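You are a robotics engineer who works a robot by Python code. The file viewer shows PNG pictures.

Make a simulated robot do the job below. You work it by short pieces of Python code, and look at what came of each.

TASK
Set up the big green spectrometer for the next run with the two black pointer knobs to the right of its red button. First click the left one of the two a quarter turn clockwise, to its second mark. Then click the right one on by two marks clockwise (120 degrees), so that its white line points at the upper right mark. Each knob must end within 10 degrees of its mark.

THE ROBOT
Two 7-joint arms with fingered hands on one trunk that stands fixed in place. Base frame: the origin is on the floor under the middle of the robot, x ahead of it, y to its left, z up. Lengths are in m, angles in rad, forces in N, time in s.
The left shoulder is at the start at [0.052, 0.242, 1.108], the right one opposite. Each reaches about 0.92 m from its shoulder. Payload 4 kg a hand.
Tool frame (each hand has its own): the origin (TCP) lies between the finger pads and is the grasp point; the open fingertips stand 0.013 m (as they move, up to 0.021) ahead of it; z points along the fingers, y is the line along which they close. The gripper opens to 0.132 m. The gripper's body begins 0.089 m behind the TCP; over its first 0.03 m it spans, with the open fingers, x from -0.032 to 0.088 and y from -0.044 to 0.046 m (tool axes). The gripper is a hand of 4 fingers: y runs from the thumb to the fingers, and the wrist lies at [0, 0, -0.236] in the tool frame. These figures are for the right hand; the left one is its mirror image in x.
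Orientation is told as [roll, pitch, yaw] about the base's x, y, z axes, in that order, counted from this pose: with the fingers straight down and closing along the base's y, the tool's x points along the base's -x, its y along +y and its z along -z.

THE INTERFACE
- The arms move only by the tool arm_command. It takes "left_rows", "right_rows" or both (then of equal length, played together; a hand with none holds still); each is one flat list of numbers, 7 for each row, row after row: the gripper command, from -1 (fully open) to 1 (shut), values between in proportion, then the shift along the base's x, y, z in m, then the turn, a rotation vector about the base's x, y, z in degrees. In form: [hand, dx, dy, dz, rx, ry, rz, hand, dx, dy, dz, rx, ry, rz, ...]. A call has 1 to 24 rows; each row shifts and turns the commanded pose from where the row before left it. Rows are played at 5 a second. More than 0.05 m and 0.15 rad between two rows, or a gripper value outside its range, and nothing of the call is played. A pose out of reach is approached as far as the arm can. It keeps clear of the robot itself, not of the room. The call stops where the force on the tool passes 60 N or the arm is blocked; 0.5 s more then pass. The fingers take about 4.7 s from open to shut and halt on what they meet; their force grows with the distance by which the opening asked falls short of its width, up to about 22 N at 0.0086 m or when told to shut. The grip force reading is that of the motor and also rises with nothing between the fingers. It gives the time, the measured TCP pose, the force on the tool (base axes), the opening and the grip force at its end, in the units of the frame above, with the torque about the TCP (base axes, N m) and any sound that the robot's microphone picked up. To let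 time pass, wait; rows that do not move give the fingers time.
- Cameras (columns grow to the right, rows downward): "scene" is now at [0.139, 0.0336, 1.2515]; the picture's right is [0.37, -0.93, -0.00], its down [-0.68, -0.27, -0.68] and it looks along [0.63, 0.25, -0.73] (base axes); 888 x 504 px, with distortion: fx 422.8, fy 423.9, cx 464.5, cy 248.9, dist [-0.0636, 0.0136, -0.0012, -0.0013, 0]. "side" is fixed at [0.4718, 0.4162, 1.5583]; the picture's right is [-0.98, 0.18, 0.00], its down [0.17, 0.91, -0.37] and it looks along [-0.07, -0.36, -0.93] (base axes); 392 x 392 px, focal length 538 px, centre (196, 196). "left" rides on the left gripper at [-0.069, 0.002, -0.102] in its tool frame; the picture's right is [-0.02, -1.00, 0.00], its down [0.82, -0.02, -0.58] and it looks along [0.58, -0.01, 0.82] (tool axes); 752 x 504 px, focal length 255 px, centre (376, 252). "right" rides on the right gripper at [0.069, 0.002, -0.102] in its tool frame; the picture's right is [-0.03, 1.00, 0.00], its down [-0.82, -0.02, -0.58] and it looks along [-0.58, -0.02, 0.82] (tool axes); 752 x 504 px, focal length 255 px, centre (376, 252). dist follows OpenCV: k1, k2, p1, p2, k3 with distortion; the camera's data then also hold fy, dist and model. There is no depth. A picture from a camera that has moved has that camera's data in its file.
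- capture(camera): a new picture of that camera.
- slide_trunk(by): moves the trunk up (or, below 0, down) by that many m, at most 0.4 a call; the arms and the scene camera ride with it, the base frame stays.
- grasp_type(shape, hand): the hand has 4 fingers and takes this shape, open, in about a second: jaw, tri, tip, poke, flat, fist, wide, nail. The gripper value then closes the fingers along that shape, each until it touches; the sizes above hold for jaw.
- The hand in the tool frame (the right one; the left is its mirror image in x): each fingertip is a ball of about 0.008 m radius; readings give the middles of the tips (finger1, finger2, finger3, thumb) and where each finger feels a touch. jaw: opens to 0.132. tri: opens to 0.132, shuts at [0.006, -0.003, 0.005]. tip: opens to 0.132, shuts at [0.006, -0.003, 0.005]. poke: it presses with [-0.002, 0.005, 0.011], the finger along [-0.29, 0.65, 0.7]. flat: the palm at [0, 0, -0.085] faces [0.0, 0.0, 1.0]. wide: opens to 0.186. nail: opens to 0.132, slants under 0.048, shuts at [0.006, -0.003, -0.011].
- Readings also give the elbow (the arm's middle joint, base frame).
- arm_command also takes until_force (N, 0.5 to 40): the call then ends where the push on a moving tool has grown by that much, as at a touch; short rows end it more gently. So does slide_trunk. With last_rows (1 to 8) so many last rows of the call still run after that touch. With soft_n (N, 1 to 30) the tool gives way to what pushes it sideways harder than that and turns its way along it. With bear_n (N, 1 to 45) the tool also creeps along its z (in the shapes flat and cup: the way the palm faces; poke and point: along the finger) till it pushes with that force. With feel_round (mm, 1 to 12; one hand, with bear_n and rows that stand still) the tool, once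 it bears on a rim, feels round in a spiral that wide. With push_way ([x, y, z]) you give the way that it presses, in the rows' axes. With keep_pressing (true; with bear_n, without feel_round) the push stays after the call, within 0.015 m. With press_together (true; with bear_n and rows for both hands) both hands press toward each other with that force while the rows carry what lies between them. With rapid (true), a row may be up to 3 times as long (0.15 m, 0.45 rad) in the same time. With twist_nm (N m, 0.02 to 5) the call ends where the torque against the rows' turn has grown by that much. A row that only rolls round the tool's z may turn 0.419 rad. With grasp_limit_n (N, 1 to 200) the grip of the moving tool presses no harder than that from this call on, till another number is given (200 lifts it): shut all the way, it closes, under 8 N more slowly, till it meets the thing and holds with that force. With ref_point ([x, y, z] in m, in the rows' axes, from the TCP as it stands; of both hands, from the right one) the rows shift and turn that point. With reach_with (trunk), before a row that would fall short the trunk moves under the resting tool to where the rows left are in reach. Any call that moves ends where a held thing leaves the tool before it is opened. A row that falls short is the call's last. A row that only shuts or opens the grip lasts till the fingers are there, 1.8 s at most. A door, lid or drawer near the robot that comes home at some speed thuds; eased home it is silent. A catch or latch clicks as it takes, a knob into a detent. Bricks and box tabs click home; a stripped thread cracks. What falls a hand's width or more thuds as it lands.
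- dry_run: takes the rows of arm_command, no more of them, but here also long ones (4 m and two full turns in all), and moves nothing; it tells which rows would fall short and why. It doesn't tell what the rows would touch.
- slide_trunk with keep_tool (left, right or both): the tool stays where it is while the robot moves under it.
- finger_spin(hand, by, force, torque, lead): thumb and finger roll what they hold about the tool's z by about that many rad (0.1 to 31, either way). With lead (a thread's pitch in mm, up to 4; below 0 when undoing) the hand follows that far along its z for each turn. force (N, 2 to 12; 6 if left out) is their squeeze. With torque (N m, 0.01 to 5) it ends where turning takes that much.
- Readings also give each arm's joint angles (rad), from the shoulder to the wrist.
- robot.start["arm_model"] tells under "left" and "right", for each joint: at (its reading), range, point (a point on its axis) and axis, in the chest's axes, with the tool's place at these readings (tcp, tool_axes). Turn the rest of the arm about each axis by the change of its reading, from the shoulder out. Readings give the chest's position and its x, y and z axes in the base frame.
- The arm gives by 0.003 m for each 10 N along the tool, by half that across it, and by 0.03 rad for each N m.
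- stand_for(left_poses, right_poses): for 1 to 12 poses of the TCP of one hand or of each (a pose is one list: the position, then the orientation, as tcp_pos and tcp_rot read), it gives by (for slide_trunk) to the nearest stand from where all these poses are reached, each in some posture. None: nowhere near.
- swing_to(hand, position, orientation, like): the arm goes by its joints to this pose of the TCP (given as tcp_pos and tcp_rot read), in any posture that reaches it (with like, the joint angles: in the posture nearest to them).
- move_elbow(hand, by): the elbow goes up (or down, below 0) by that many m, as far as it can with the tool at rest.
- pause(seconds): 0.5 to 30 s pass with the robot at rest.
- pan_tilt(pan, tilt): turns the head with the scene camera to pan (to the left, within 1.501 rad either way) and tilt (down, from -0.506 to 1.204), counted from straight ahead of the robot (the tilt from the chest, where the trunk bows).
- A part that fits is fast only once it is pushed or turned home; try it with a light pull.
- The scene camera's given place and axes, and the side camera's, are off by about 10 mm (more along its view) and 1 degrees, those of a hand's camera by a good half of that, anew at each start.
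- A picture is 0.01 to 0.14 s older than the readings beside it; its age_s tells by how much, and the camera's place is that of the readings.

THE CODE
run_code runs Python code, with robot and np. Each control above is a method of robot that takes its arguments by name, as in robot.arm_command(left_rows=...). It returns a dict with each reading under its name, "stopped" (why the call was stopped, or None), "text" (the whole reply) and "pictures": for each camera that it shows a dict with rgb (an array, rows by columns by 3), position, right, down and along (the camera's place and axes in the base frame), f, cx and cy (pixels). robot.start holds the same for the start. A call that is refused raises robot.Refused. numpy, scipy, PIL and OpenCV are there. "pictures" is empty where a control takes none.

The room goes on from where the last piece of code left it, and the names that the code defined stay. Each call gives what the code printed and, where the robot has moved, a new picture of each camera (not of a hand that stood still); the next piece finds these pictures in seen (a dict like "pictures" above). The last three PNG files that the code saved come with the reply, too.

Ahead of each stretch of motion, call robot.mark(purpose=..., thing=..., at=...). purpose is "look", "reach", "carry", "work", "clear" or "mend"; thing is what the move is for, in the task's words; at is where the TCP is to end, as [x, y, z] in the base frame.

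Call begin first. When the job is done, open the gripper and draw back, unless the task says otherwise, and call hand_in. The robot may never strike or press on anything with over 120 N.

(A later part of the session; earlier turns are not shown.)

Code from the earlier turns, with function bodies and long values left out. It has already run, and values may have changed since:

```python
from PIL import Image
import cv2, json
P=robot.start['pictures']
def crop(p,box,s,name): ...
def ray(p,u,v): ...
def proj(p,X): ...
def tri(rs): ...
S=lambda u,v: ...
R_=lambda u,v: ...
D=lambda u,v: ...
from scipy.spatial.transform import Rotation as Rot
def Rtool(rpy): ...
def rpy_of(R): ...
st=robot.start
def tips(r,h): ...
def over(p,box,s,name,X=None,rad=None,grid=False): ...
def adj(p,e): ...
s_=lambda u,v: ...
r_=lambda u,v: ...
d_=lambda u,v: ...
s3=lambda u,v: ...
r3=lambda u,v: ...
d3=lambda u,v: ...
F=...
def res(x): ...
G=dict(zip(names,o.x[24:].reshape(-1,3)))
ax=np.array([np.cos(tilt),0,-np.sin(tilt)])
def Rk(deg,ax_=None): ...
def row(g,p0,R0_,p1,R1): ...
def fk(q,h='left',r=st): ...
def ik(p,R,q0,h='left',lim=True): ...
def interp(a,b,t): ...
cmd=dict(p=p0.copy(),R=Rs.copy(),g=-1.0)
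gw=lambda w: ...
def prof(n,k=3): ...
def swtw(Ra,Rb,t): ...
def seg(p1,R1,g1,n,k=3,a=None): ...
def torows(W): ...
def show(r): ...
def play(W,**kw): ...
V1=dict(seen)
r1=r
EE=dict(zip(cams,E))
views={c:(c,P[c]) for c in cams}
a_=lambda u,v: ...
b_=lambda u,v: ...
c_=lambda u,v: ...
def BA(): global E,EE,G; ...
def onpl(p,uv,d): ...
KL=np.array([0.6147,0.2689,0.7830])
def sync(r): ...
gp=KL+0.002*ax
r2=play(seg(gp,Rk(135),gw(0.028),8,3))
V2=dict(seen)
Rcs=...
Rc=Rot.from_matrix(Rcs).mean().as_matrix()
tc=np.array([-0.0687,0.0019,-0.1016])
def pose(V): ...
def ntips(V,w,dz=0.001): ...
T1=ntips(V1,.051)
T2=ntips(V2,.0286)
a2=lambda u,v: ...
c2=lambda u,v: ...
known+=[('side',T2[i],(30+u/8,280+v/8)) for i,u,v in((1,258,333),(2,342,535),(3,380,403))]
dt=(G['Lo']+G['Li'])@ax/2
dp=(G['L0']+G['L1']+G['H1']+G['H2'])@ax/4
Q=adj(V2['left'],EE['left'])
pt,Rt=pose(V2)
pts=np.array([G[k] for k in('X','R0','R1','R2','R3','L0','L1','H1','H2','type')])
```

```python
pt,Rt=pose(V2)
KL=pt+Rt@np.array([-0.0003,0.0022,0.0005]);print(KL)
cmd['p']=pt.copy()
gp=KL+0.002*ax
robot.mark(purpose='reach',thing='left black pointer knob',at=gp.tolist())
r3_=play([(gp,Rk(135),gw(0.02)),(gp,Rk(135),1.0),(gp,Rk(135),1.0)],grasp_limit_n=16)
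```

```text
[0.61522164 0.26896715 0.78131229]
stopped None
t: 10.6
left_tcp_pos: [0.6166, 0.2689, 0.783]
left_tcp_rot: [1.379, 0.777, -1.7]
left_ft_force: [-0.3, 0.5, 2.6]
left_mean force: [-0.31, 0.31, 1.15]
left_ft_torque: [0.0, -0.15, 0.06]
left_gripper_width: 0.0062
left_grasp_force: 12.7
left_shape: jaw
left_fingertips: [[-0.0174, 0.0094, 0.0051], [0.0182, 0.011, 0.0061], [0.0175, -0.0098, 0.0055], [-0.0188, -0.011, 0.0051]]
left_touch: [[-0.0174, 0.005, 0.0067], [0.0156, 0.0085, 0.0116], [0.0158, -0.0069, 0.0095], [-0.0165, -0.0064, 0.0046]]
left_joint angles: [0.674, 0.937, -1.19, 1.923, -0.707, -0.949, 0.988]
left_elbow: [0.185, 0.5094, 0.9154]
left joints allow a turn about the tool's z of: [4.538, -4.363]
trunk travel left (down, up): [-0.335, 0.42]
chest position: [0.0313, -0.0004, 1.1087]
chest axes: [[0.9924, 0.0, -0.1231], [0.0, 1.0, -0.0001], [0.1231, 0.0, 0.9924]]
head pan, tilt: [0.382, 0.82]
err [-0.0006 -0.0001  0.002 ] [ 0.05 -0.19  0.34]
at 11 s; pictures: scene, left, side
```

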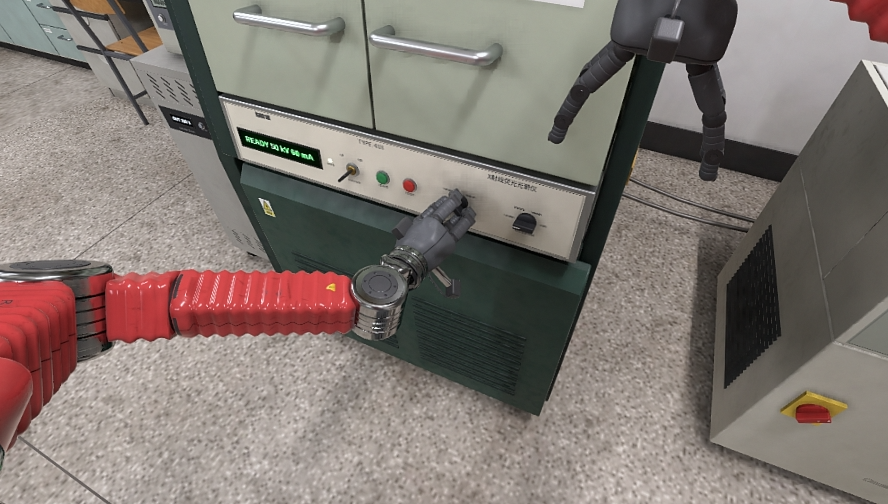

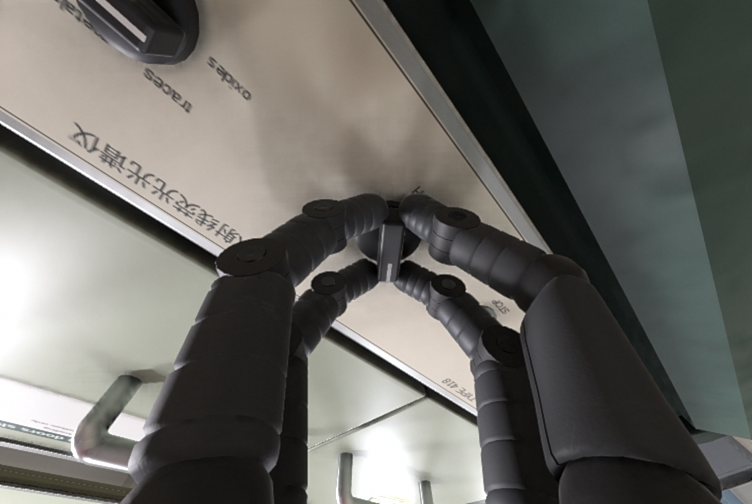

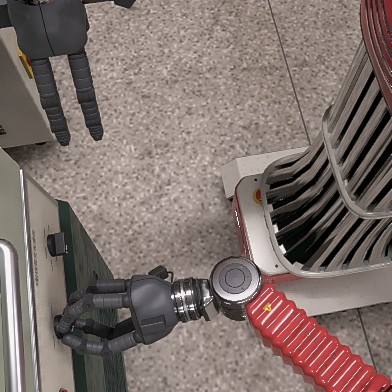

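```python
V3=dict(seen);print(pose(V3)[0]-gp)
over(adj(V3['left'],EE['left']),(310,170,470,310),7,'a.png',[G['Lo'],G['Li'],KL])
```

```text
[-0.00047202  0.00040332  0.00297184]
at 11 s; pictures: a.png
```

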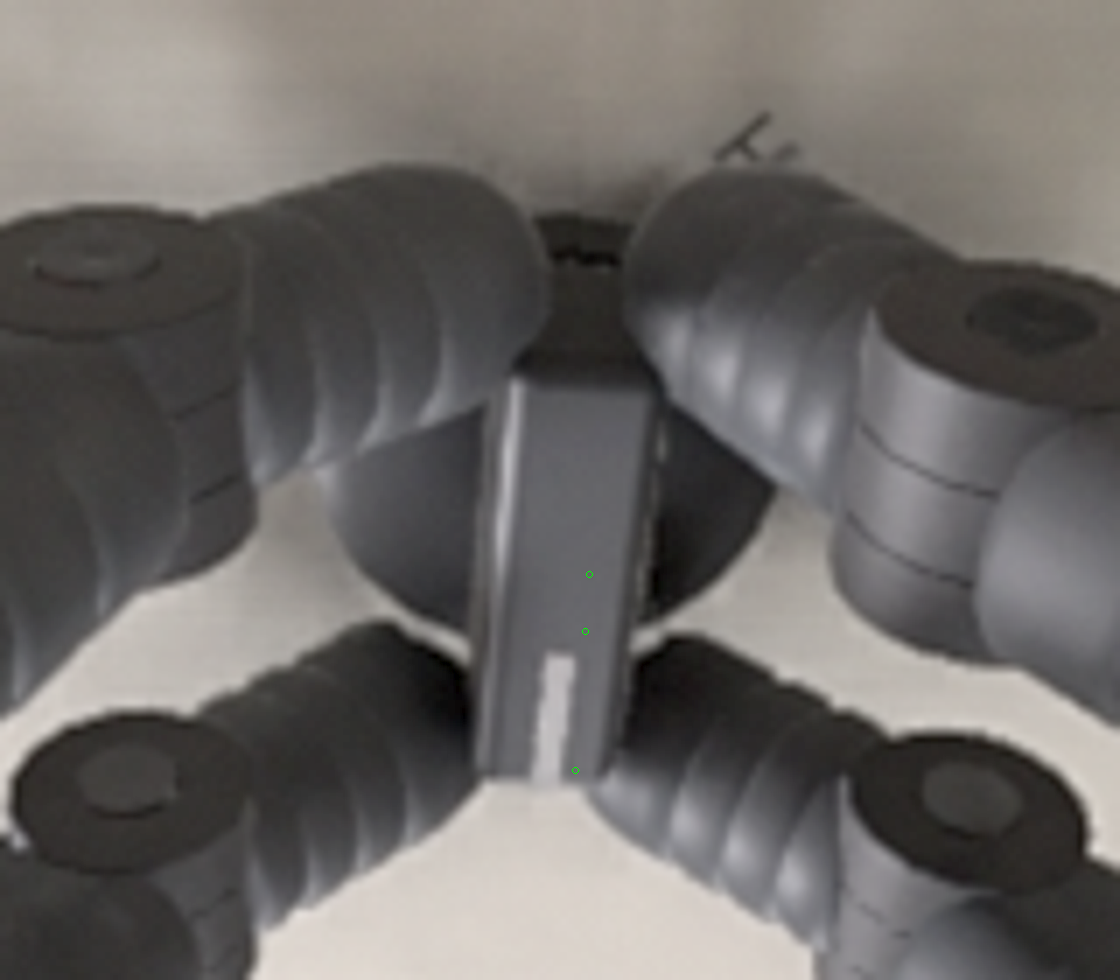

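```python
robot.mark(purpose='work',thing='left black pointer knob',at=gp.tolist())
r4=play(seg(gp,Rk(225),1.0,13,2),twist_nm=0.8)
```

```text
stopped None
t: 13.6
left_tcp_pos: [0.6167, 0.2687, 0.7825]
left_tcp_rot: [-1.385, 0.778, 1.703]
left_ft_force: [-2.8, 3.3, 0.6]
left_ft_torque: [-0.21, -0.16, 0.02]
left_gripper_width: 0.0068
left_grasp_force: 15.7
left_shape: jaw
left_fingertips: [[-0.0174, 0.0094, 0.0051], [0.0183, 0.0095, 0.0045], [0.0175, -0.0098, 0.0055], [-0.0192, -0.0102, 0.0039]]
left_touch: [[-0.0165, 0.0048, 0.0048], [0.0165, 0.0045, 0.007], [0.0163, -0.0075, 0.0077], [-0.0171, -0.0051, 0.004]]
left_joint angles: [0.967, 0.97, -1.564, 1.922, -0.689, -1.065, -0.41]
left_elbow: [0.2212, 0.5168, 0.9563]
left joints allow a turn about the tool's z of: [2.967, -5.76]
trunk travel left (down, up): [-0.335, 0.42]
chest position: [0.0328, 0.0011, 1.1078]
chest axes: [[0.9924, 0.0, -0.1233], [0.0, 1.0, -0.0004], [0.1233, 0.0004, 0.9924]]
head pan, tilt: [0.382, 0.82]
heard: click
err [-0.0005 -0.0003  0.0015] [-0.07 -0.44  0.07]
at 14 s; pictures: scene, left, side
```

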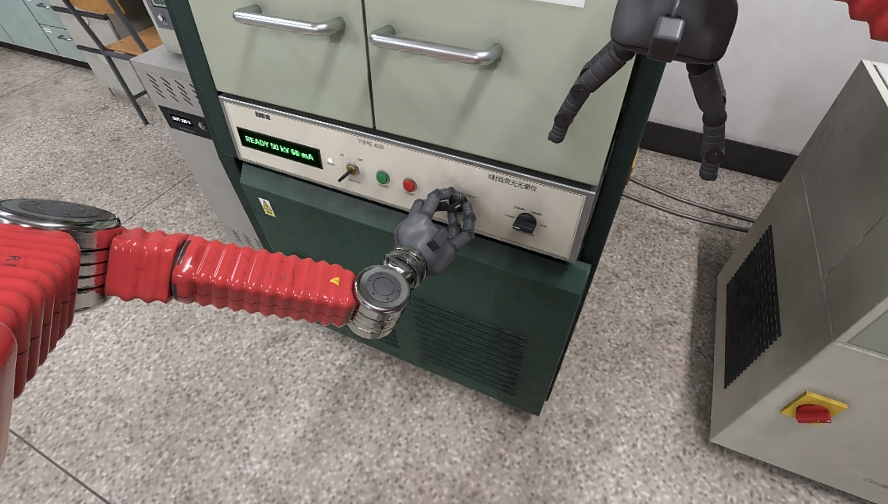

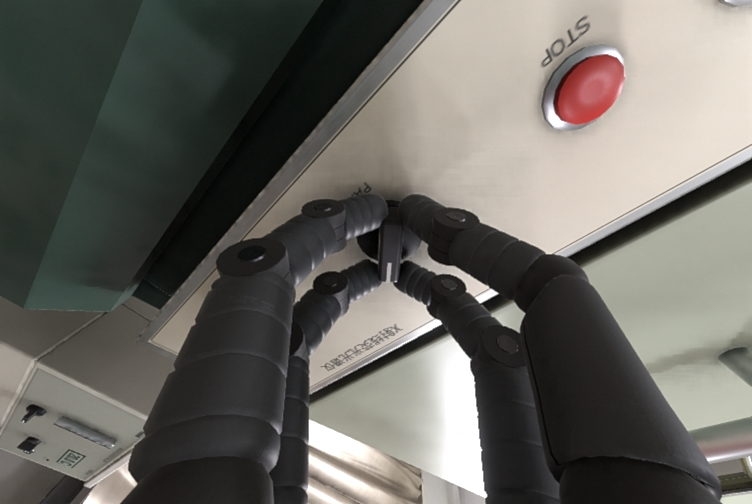

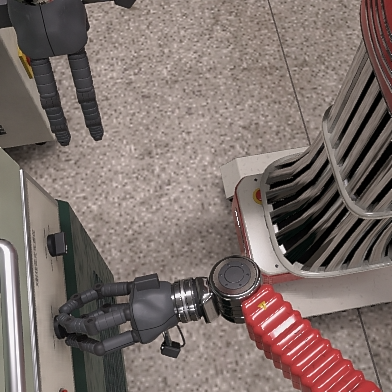

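```python
V4=dict(seen)
KR=np.array([0.6148,0.1490,0.7813])
back=KL-0.028*ax
robot.mark(purpose='clear',thing='left black pointer knob',at=back.tolist())
r5=play([(gp,Rk(225),gw(0.03))]+seg(back,Rk(225),gw(0.03),3,2,a=(gp,Rk(225),gw(0.03))))
if not r5['stopped'] and r5['left_gripper_width']>0.025:
    robot.mark(purpose='reach',thing='right black pointer knob',at=(KR+0.002*ax).tolist())
    W=seg(KR-0.03*ax,Rk(90),gw(0.03),18,2)
    W=[(p-ax*0.015*np.sin(np.pi*t),R,g) for (p,R,g),t in zip(W,prof(18,2))]
    r6=play(W)
```

```text
stopped None
t: 16.6
left_tcp_pos: [0.5883, 0.2681, 0.7878]
left_tcp_rot: [-1.369, 0.778, 1.713]
left_ft_force: [0.3, 1.0, 0.0]
left_ft_torque: [0.03, 0.0, -0.02]
left_gripper_width: 0.0291
left_grasp_force: 0.2
left_shape: jaw
left_fingertips: [[-0.0181, 0.0224, 0.0047], [0.0181, 0.0233, 0.0048], [0.0175, -0.0234, 0.0049], [-0.02, -0.023, 0.0063]]
left_joint angles: [0.934, 1.014, -1.566, 2.018, -0.696, -1.115, -0.433]
left_elbow: [0.2043, 0.5244, 0.9591]
left joints allow a turn about the tool's z of: [2.967, -5.76]
trunk travel left (down, up): [-0.335, 0.421]
chest position: [0.0332, 0.0007, 1.1078]
chest axes: [[0.9923, 0.0, -0.1236], [0.0, 1.0, 0.0], [0.1236, 0.0, 0.9923]]
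head pan, tilt: [0.382, 0.82]
err [ 0.0008 -0.0009  0.0026] [-0.16  0.21 -0.  ]
stopped None
t: 20.5
left_tcp_pos: [0.5852, 0.1475, 0.7864]
left_tcp_rot: [1.427, 0.004, -1.568]
left_ft_force: [-0.5, 0.7, 0.2]
left_ft_torque: [0.01, 0.04, 0.02]
left_gripper_width: 0.0291
left_grasp_force: 0.1
left_shape: jaw
left_fingertips: [[-0.0181, 0.0224, 0.0047], [0.0181, 0.0233, 0.0048], [0.0175, -0.0234, 0.0049], [-0.02, -0.023, 0.0063]]
left_joint angles: [0.531, 0.632, -1.077, 1.988, -0.742, -1.112, 1.454]
left_elbow: [0.1842, 0.4304, 0.8365]
left joints allow a turn about the tool's z of: [5.411, -2.618]
trunk travel left (down, up): [-0.335, 0.421]
chest position: [0.0333, 0.0008, 1.1076]
chest axes: [[0.9923, 0.0, -0.1239], [0.0, 1.0, -0.0001], [0.1239, 0.0001, 0.9923]]
head pan, tilt: [0.382, 0.82]
err [ 0.0001 -0.0015  0.0009] [0.23 0.24 0.16]
at 21 s; pictures: scene, left, side
```

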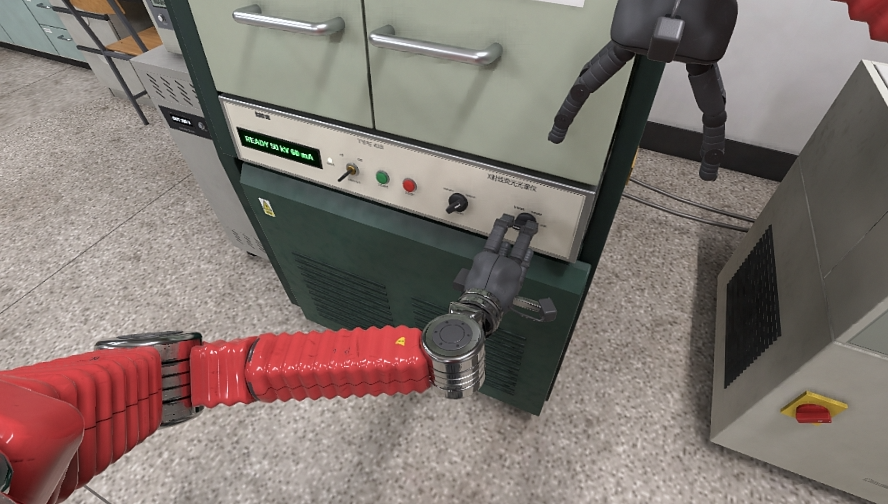

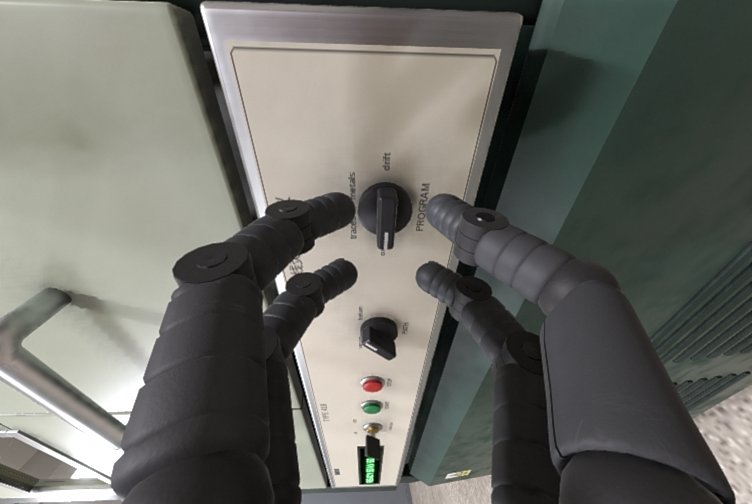

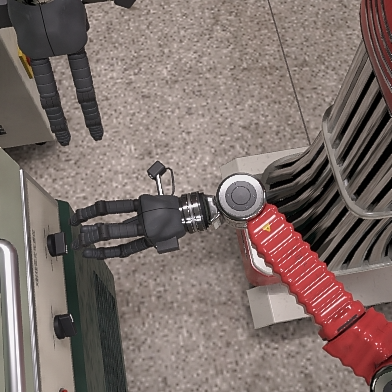

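```python
V6=dict(seen)
def pdir(deg): return -Rk(deg)[:,0]
Q=adj(V6['left'],EE['left'])
over(Q,(330,145,445,265),9,'a.png',[G['Ro'],G['Ri'],KR,G['R2'],G['R3'],G['R0']])
over(Q,(340,295,420,375),12,'b.png',[KL+.016*pdir(45),KL+.004*pdir(45)])
```

```text
at 21 s; pictures: a.png, b.png
```

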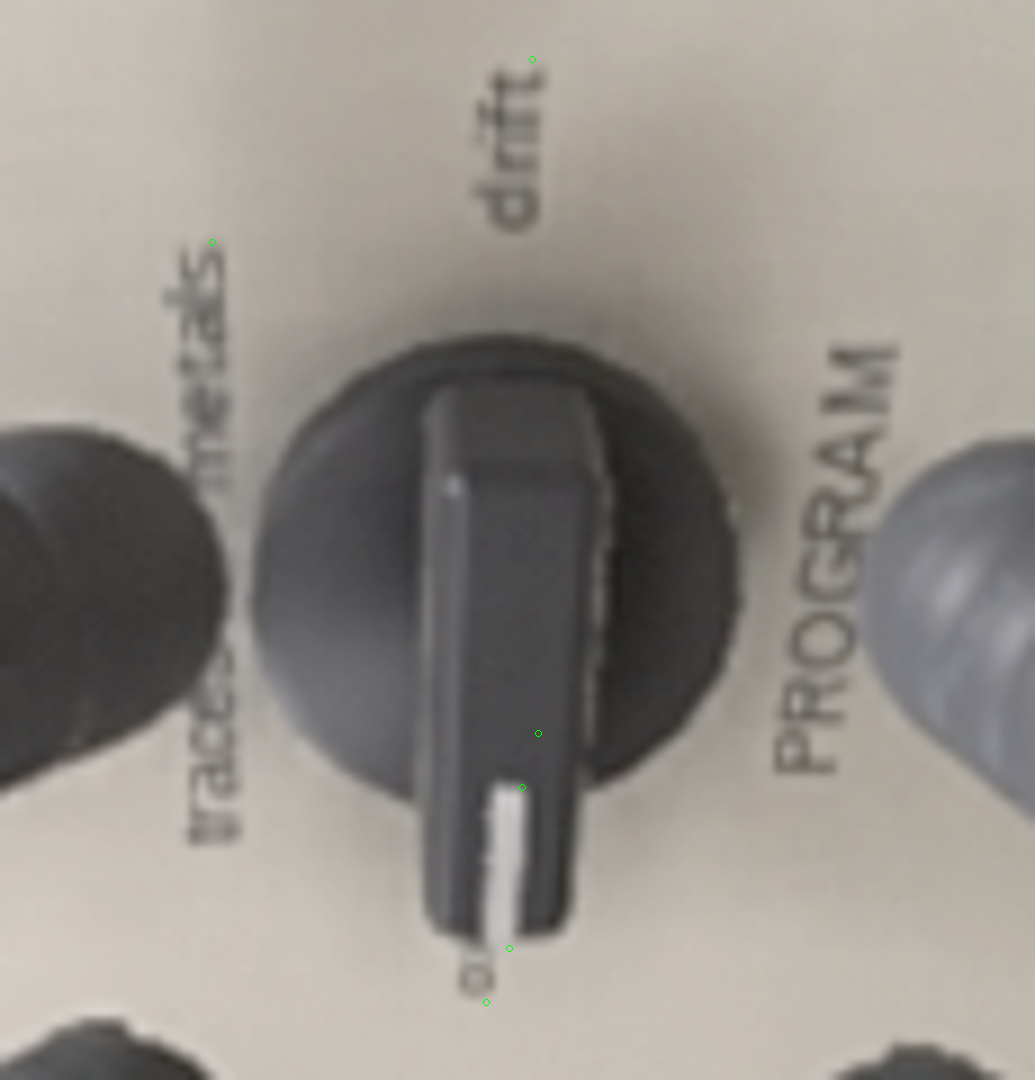

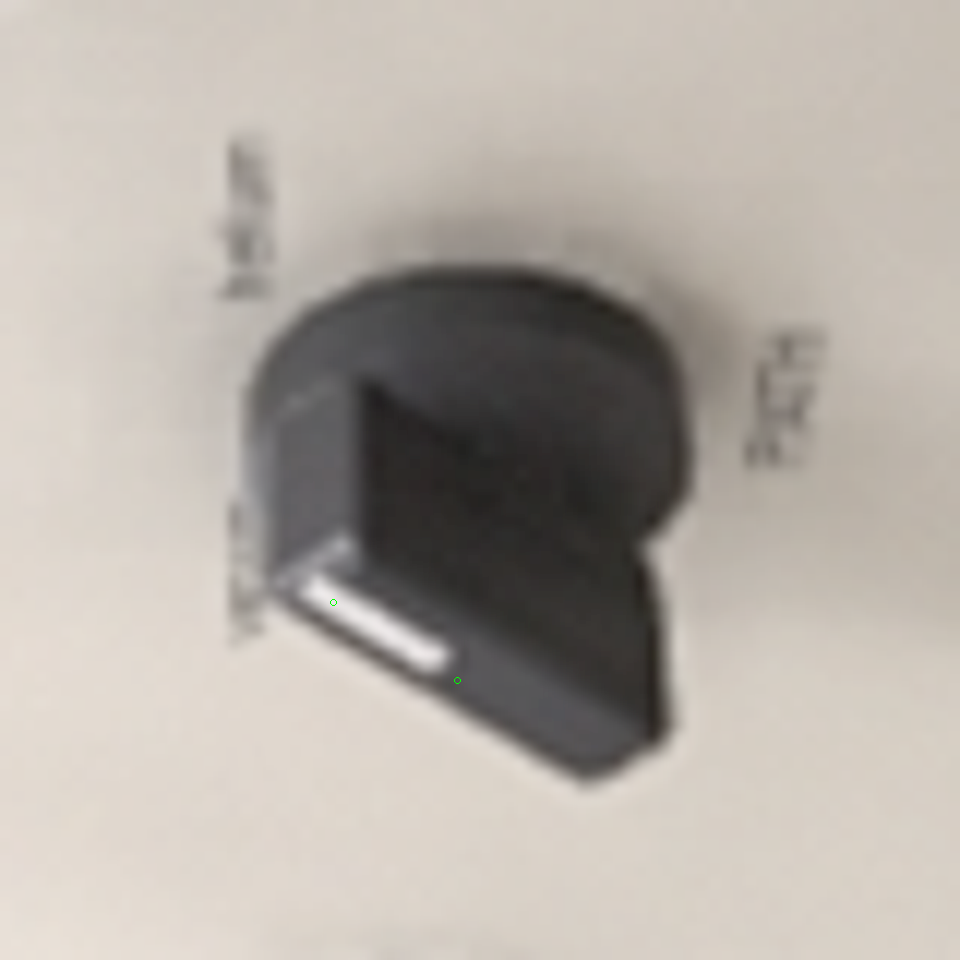

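```python
a6=lambda u,v:(330+u/9,145+v/9);b6=lambda u,v:(340+u/12,295+v/12)
def ang(p,ui,uo,d):
    v=onpl(p,uo,d)-onpl(p,ui,d);return np.degrees(np.arctan2(v@pdir(90),v@pdir(0))),np.linalg.norm(v)
print('left',ang(Q,b6(443,666),b6(303,584),dt),'right',ang(Q,a6(510,783),a6(500,945),dt),'left before',ang(adj(V2['left'],EE['left']),a2(524,643),a2(518,775),dt))
pt,Rt=pose(V6);print(pt-cmd['p'])
dR=KR@ax
for n,uv,d in [('tail',a6(525,483),dR),('head',a6(500,940),dR),('l',a6(424,700),dR+.002),('r',a6(596,700),dR+.002),('dl',a6(250,590),dR+.019),('dr',a6(741,592),dR+.019),('dtop',a6(505,333),dR+.024),('tailfoot',a6(510,382),dR+.016),('wi',a6(510,783),dR)]:
    X=onpl(Q,uv,d);print(n,X.round(4),((X-pt)@Rt).round(4))
for V,pi,po in((V3,a2(560,655),a2(546,783)),):
    q_=adj(V['left'],EE['left']);p_,R__=pose(V)
    for uv in(pi,po): print('gripped',((onpl(q_,uv,dt)-p_)@R__).round(4))
```

```text
left (np.float64(42.76671958966949), np.float64(0.012943078197100118)) right (np.float64(-89.7811012826757), np.float64(0.012301119904006034)) left before (np.float64(-45.71368016103421), np.float64(0.011640237938022688))
[ 0.00092926 -0.00166436  0.00114209]
tail [0.615  0.1327 0.783 ] [-0.0148  0.0006  0.0292]
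head [0.615  0.1645 0.7829] [0.017  0.0004 0.0293]
l [0.6178 0.148  0.788 ] [0.0005 0.0059 0.0312]
r [0.6163 0.1477 0.7775] [ 0.0002 -0.0047  0.0313]
dl [0.6362 0.149  0.7973] [0.0016 0.0178 0.0482]
dr [0.6316 0.1483 0.7642] [ 0.0007 -0.0156  0.0483]
dtop [0.6389 0.1325 0.7801] [-0.0151  0.0012  0.0532]
tailfoot [0.6309 0.1328 0.7811] [-0.0148  0.0011  0.0452]
wi [0.615  0.1526 0.7828] [0.0051 0.0004 0.0293]
gripped [ 0.0042 -0.0003 -0.0011]
gripped [ 0.0154  0.     -0.0011]
at 21 s; pictures: none, as the robot has not moved
```

```python
gp=cmd['p']+Rt@np.array([0.0009,0.0007,0.0312]);print(gp)
robot.mark(purpose='reach',thing='right black pointer knob',at=gp.tolist())
r7=play(seg(gp,Rk(90),gw(0.024),5,2))
```

```text
[0.61606345 0.15002842 0.781674  ]
stopped None
t: 21.9
left_tcp_pos: [0.6146, 0.1472, 0.7849]
left_tcp_rot: [1.429, 0.007, -1.57]
left_ft_force: [0.3, -0.3, 0.0]
left_ft_torque: [0.0, -0.01, 0.01]
left_gripper_width: 0.0229
left_grasp_force: 0.1
left_shape: jaw
left_fingertips: [[-0.0179, 0.0199, 0.0048], [0.0188, 0.0206, 0.0045], [0.0175, -0.0208, 0.0051], [-0.0192, -0.0199, 0.0057]]
left_joint angles: [0.572, 0.597, -1.056, 1.899, -0.716, -1.052, 1.454]
left_elbow: [0.2007, 0.4161, 0.8337]
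left joints allow a turn about the tool's z of: [5.411, -2.618]
trunk travel left (down, up): [-0.335, 0.421]
chest position: [0.0332, 0.0008, 1.1076]
chest axes: [[0.9923, 0.0, -0.1237], [0.0, 1.0, -0.0001], [0.1237, 0.0001, 0.9923]]
head pan, tilt: [0.382, 0.82]
err [-0.0015 -0.0028  0.0032] [0.4  0.12 0.05]
at 22 s; pictures: scene, left, side
```

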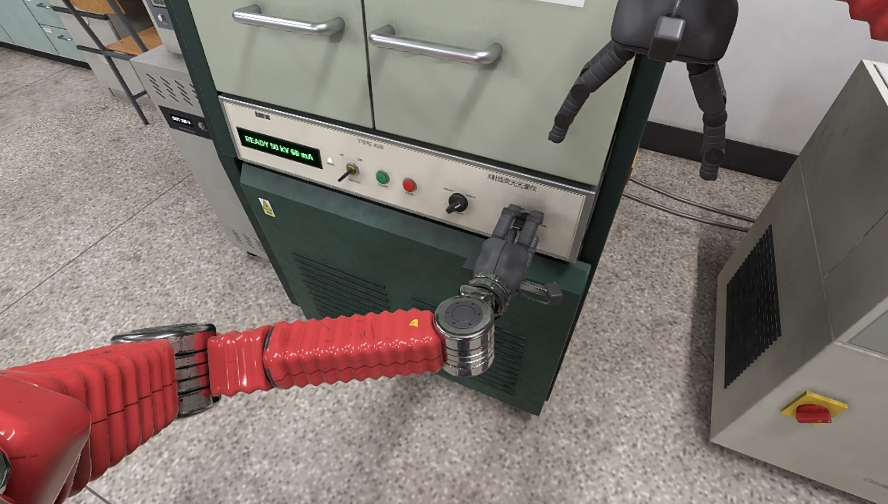

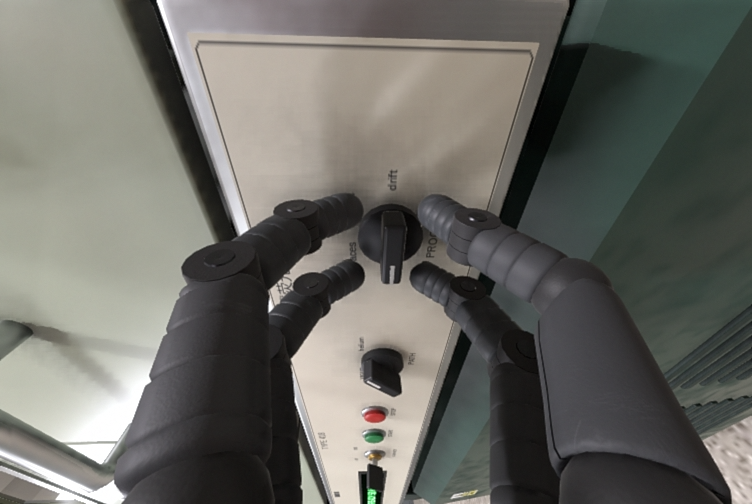

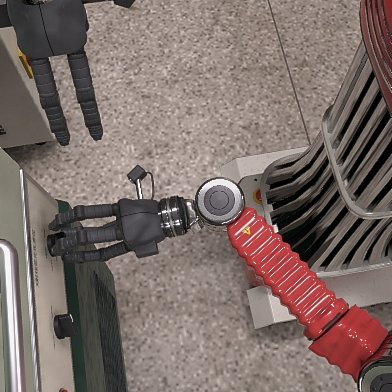

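```python
V7=dict(seen);Q=adj(V7['left'],EE['left']);pt,Rt=pose(V7)
over(Q,(310,170,470,310),7,'a.png',pt+np.array([[.016,0,-.002],[.0041,0,-.002],[-.0155,0,-.002],[-.016,0,.022],[0,.017,.017],[0,-.017,.017]])@Rt.T)
```

```text
at 22 s; pictures: a.png
```

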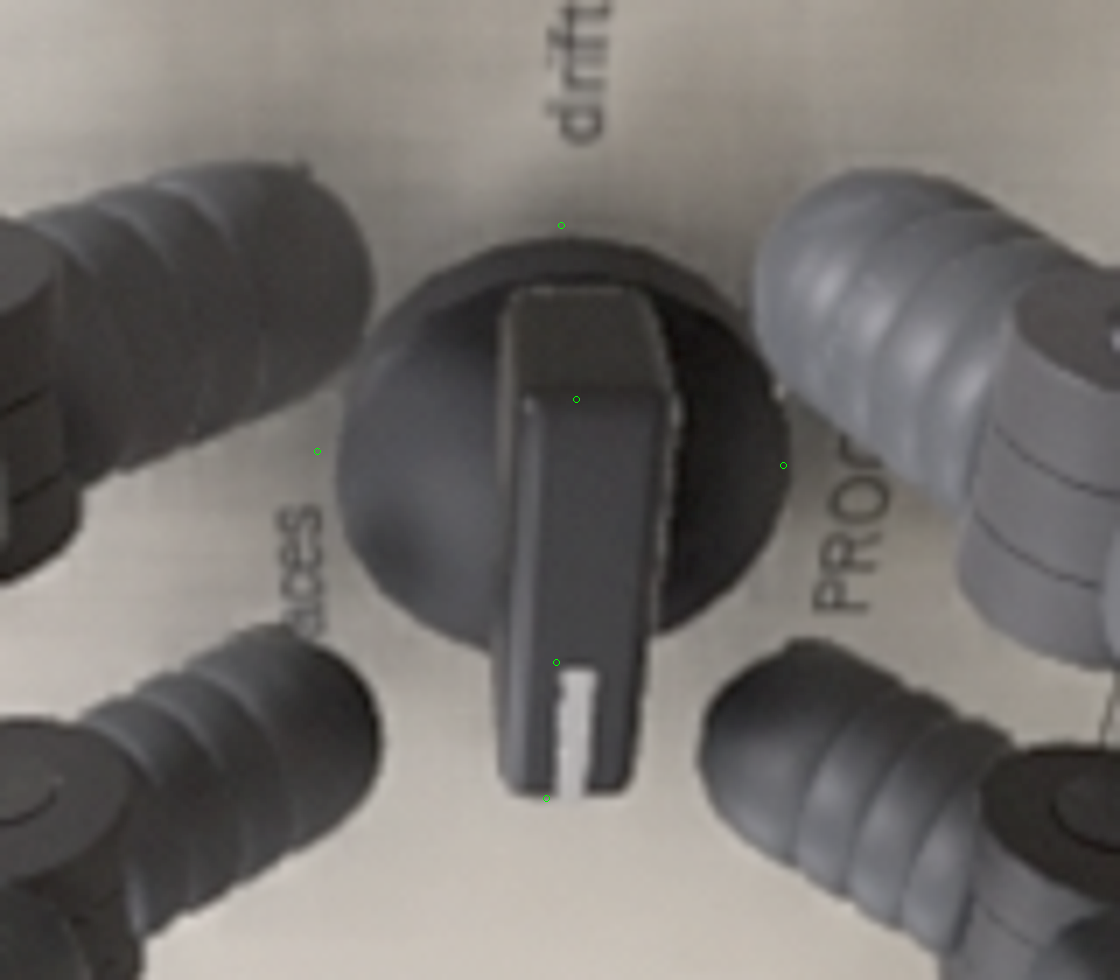

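```python
gp=gp+Rt@np.array([0.0006,-0.001,0.0004])
robot.mark(purpose='reach',thing='right black pointer knob',at=gp.tolist())
r8=play([(gp,Rk(90),gw(0.018)),(gp,Rk(90),1.0),(gp,Rk(90),1.0)],grasp_limit_n=16)
ok=not r8['stopped'] and sum(t is not None for t in r8.get('left_touch',[]))==4 and r8['left_gripper_width']>0.004 and np.linalg.norm(r8['left_ft_force'])<8
W=seg(gp,Rk(210),1.0,17,2)
d=robot.dry_run(left_rows=torows(W))['text'];print(ok,d)
if ok and 'every row is in reach' in d:
    robot.mark(purpose='work',thing='right black pointer knob',at=gp.tolist())
    r9=play(W,twist_nm=0.8)
```

```text
stopped None
t: 23.8
left_tcp_pos: [0.6174, 0.148, 0.7862]
left_tcp_rot: [1.436, 0.008, -1.565]
left_ft_force: [1.1, -0.2, 3.7]
left_mean force: [1.49, -0.19, 3.18]
left_ft_torque: [-0.01, -0.12, 0.14]
left_gripper_width: 0.013
left_grasp_force: 16.1
left_shape: jaw
left_fingertips: [[-0.0189, 0.0055, 0.0034], [0.0178, 0.0078, 0.0039], [0.0177, -0.0128, 0.0034], [-0.0191, -0.0122, 0.0026]]
left_touch: [[-0.0165, 0.0013, 0.0038], [0.016, 0.0047, 0.0085], [0.0179, -0.0064, 0.0032], [-0.0148, -0.0078, 0.0027]]
left_joint angles: [0.572, 0.595, -1.052, 1.892, -0.723, -1.051, 1.459]
left_elbow: [0.2, 0.4204, 0.8362]
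left joints allow a turn about the tool's z of: [5.411, -2.618]
trunk travel left (down, up): [-0.335, 0.421]
chest position: [0.033, 0.0007, 1.1077]
chest axes: [[0.9923, 0.0, -0.1235], [0.0, 1.0, 0.0], [0.1235, 0.0, 0.9923]]
head pan, tilt: [0.382, 0.82]
err [ 0.0011 -0.0026  0.0056] [ 0.46 -0.28  0.33]
True every row is in reach
left fingertips at the last pose, as now bent (base frame): [[0.618, 0.153, 0.764], [0.622, 0.133, 0.794], [0.623, 0.151, 0.804], [0.618, 0.169, 0.772]]
stopped None
t: 27.7
left_tcp_pos: [0.6161, 0.148, 0.779]
left_tcp_rot: [-1.3, 1.032, 1.799]
left_ft_force: [-1.5, -2.9, -2.8]
left_ft_torque: [-0.07, -0.11, -0.15]
left_gripper_width: 0.0126
left_grasp_force: 16.2
left_shape: jaw
left_fingertips: [[-0.0179, 0.0072, 0.0037], [0.0178, 0.0078, 0.0039], [0.0183, -0.0122, 0.0035], [-0.0191, -0.0122, 0.0026]]
left_touch: [[-0.0158, 0.0024, 0.0037], [0.0162, 0.0052, 0.0069], [0.018, -0.0069, 0.0042], [-0.0165, -0.008, 0.0028]]
left_joint angles: [1.007, 0.688, -1.618, 1.887, -0.609, -1.276, -0.286]
left_elbow: [0.2769, 0.4444, 0.9208]
left joints allow a turn about the tool's z of: [3.316, -4.712]
trunk travel left (down, up): [-0.335, 0.421]
chest position: [0.0333, -0.0012, 1.1079]
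chest axes: [[0.9922, 0.0, -0.1243], [0.0, 1.0, 0.0], [0.1243, 0.0, 0.9922]]
head pan, tilt: [0.382, 0.82]
heard: click, click
err [-0.0002 -0.0026 -0.0016] [-0.06 -0.11 -0.32]
at 28 s; pictures: scene, left, side
```

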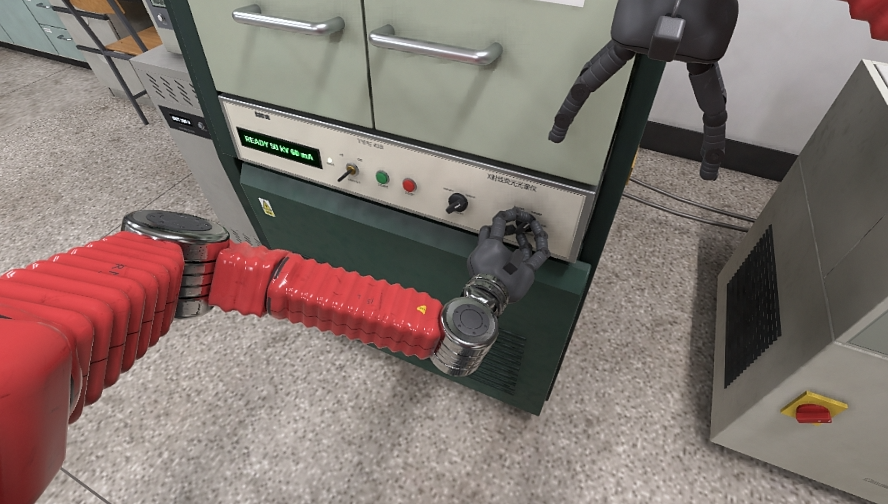

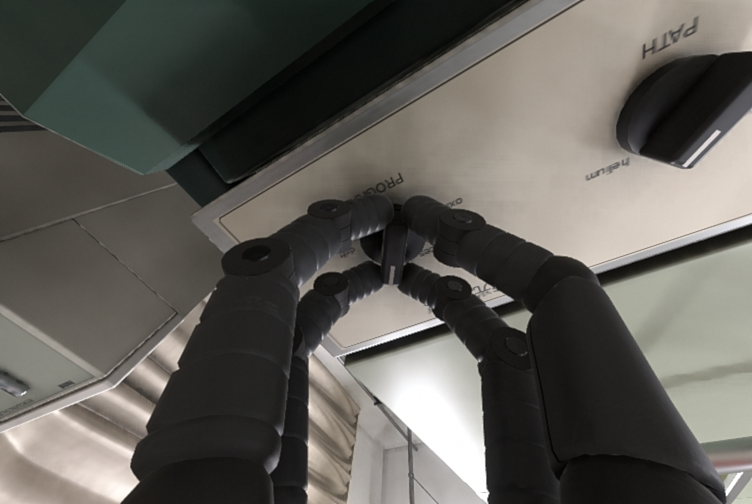

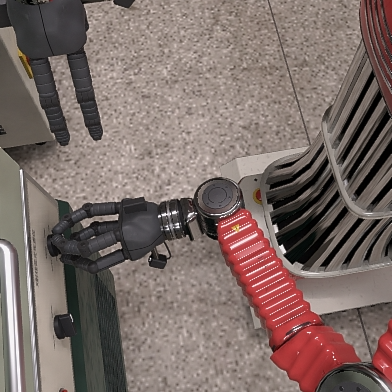

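```python
back=gp-0.125*ax
W=[(gp,Rk(210),gw(0.032))]+seg(back,Rk(210),-1.0,14,3,a=(gp,Rk(210),gw(0.032)))
d=robot.dry_run(left_rows=torows(W))['text'];print(d)
if 'every row is in reach' in d:
    robot.mark(purpose='clear',thing='right black pointer knob',at=back.tolist())
    r10=play(W)
```

```text
every row is in reach
left fingertips at the last pose, as now bent (base frame): [[0.494, 0.152, 0.78], [0.499, 0.133, 0.811], [0.499, 0.15, 0.821], [0.495, 0.169, 0.789]]
stopped None
t: 32.2
left_tcp_pos: [0.4939, 0.1493, 0.7993]
left_tcp_rot: [-1.299, 1.029, 1.804]
left_ft_force: [0.1, 0.3, 0.4]
left_ft_torque: [0.0, -0.01, -0.04]
left_gripper_width: 0.09
left_grasp_force: 0.0
left_shape: jaw
left_fingertips: [[-0.0178, 0.0538, 0.007], [0.0181, 0.0541, 0.0066], [0.0175, -0.0549, 0.0061], [-0.0191, -0.0551, 0.006]]
left_joint angles: [0.894, 0.775, -1.703, 2.232, -0.752, -1.548, -0.374]
left_elbow: [0.2415, 0.469, 0.9089]
left joints allow a turn about the tool's z of: [3.316, -4.712]
trunk travel left (down, up): [-0.335, 0.421]
chest position: [0.0328, -0.0012, 1.1077]
chest axes: [[0.9923, 0.0, -0.124], [0.0, 1.0, 0.0], [0.124, 0.0, 0.9923]]
head pan, tilt: [0.382, 0.82]
err [ 0.0014 -0.0013  0.0013] [ 0.1  -0.04 -0.08]
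at 32 s; pictures: scene, left, side
```

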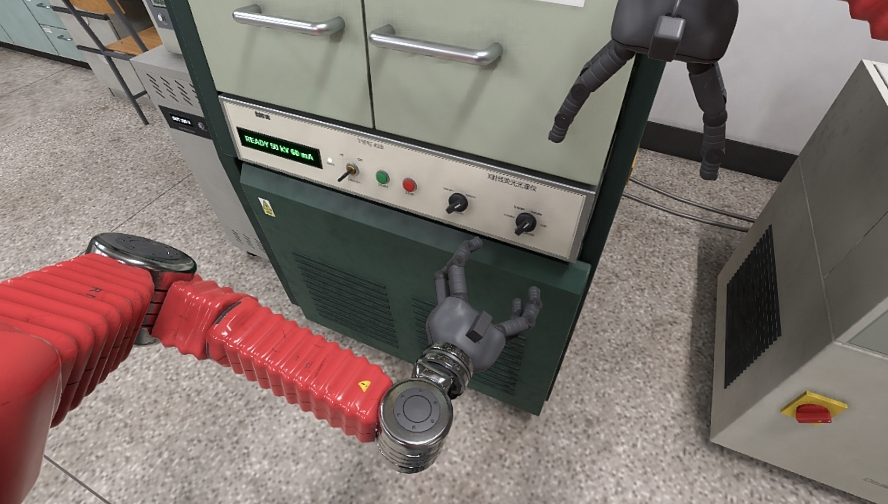

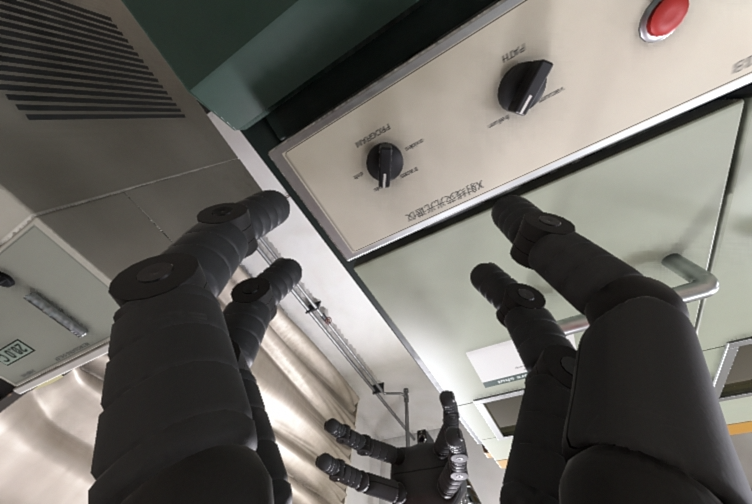

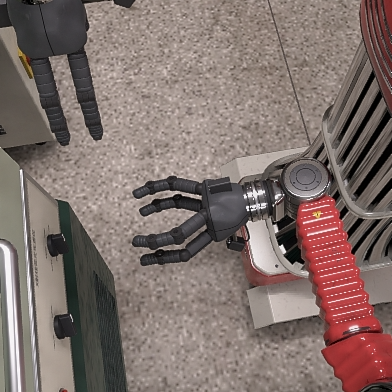

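```python
V10=dict(seen)
def rect(p,Cn,deg,half=0.04,n=600):
    s=np.linspace(-half,half,n);U,Vv=np.meshgrid(s,-s)
    X=Cn+U.reshape(-1,1)*pdir(90)+Vv.reshape(-1,1)*pdir(0)
    uv=(proj(p,X)-0.5).reshape(n,n,2).astype(np.float32)
    im=cv2.remap(p['rgb'],uv[...,0],uv[...,1],cv2.INTER_CUBIC)
    im=((im/255.)**.75*255).astype(np.uint8)
    g=im.mean(2);nl,lab,stt,cen=cv2.connectedComponentsWithStats((g>135).astype(np.uint8))
    for i in range(1,nl):
        if 400<stt[i,4]<4000 and np.linalg.norm(cen[i]-n/2)<130:
            m=lab==i;xy=np.stack([U[m],Vv[m]],1);v=np.linalg.svd(xy-xy.mean(0),full_matrices=False)[2][0];v*=np.sign(v@xy.mean(0))
            print('wanted',deg,'line',np.degrees(np.arctan2(*v)).round(1))
    a=np.radians(deg);cv2.line(im,(n//2,n//2),(int(n/2+250*np.sin(a)),int(n/2-250*np.cos(a))),(0,255,0),1)
    return im
Q=adj(V10['left'],EE['left'])
Image.fromarray(np.hstack([rect(Q,KL,45),rect(Q,KR,30)])).save('a.png')
im=np.vstack([V1['scene']['rgb'][110:260,220:600],V10['scene']['rgb'][110:260,220:600]])
Image.fromarray(im).resize((380*3,300*3),Image.LANCZOS).save('b.png')
```

```text
at 32 s; pictures: a.png, b.png
```

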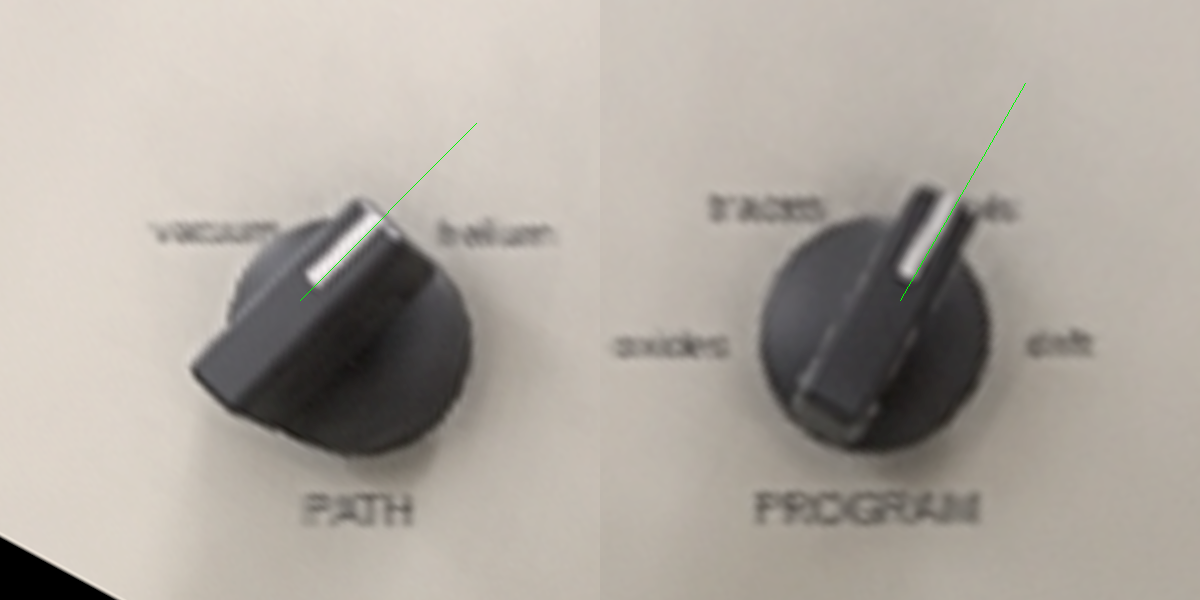

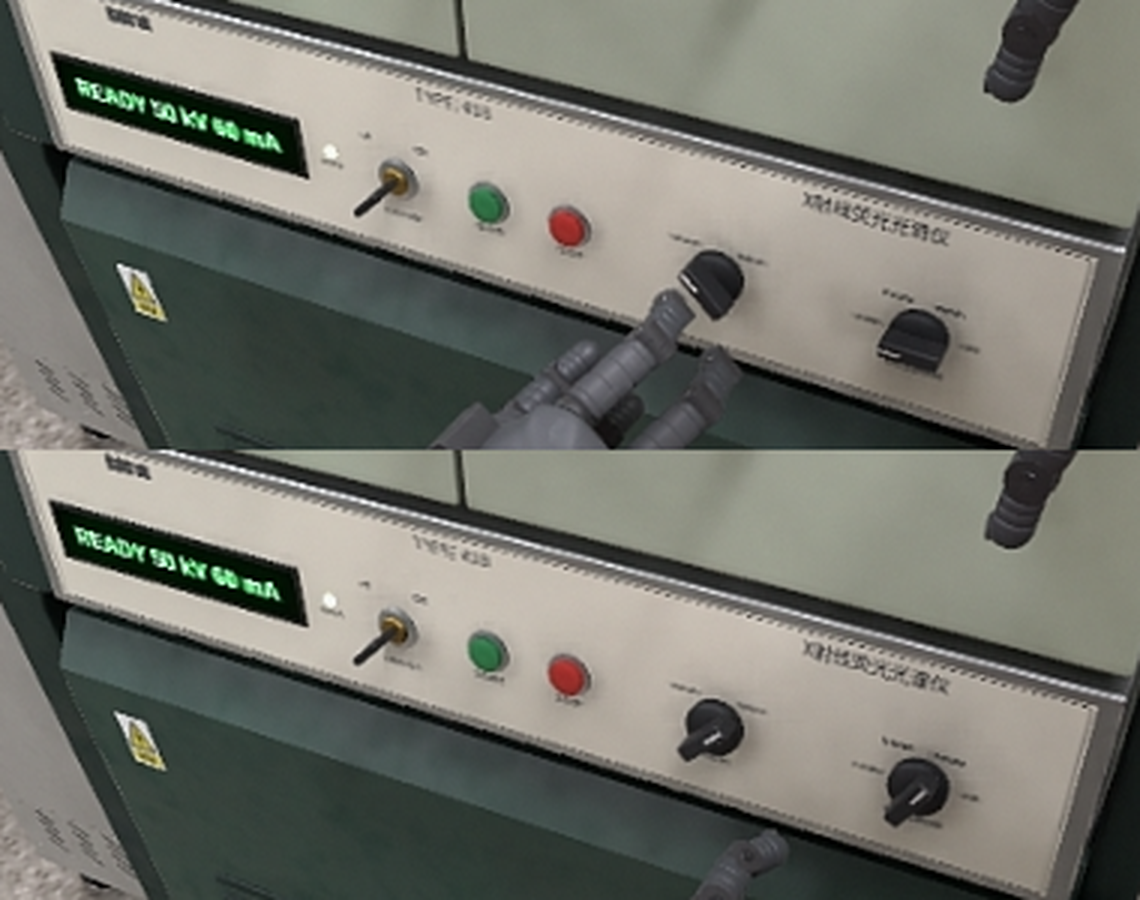

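Request:
hand_in()

```text
Handed in.
```

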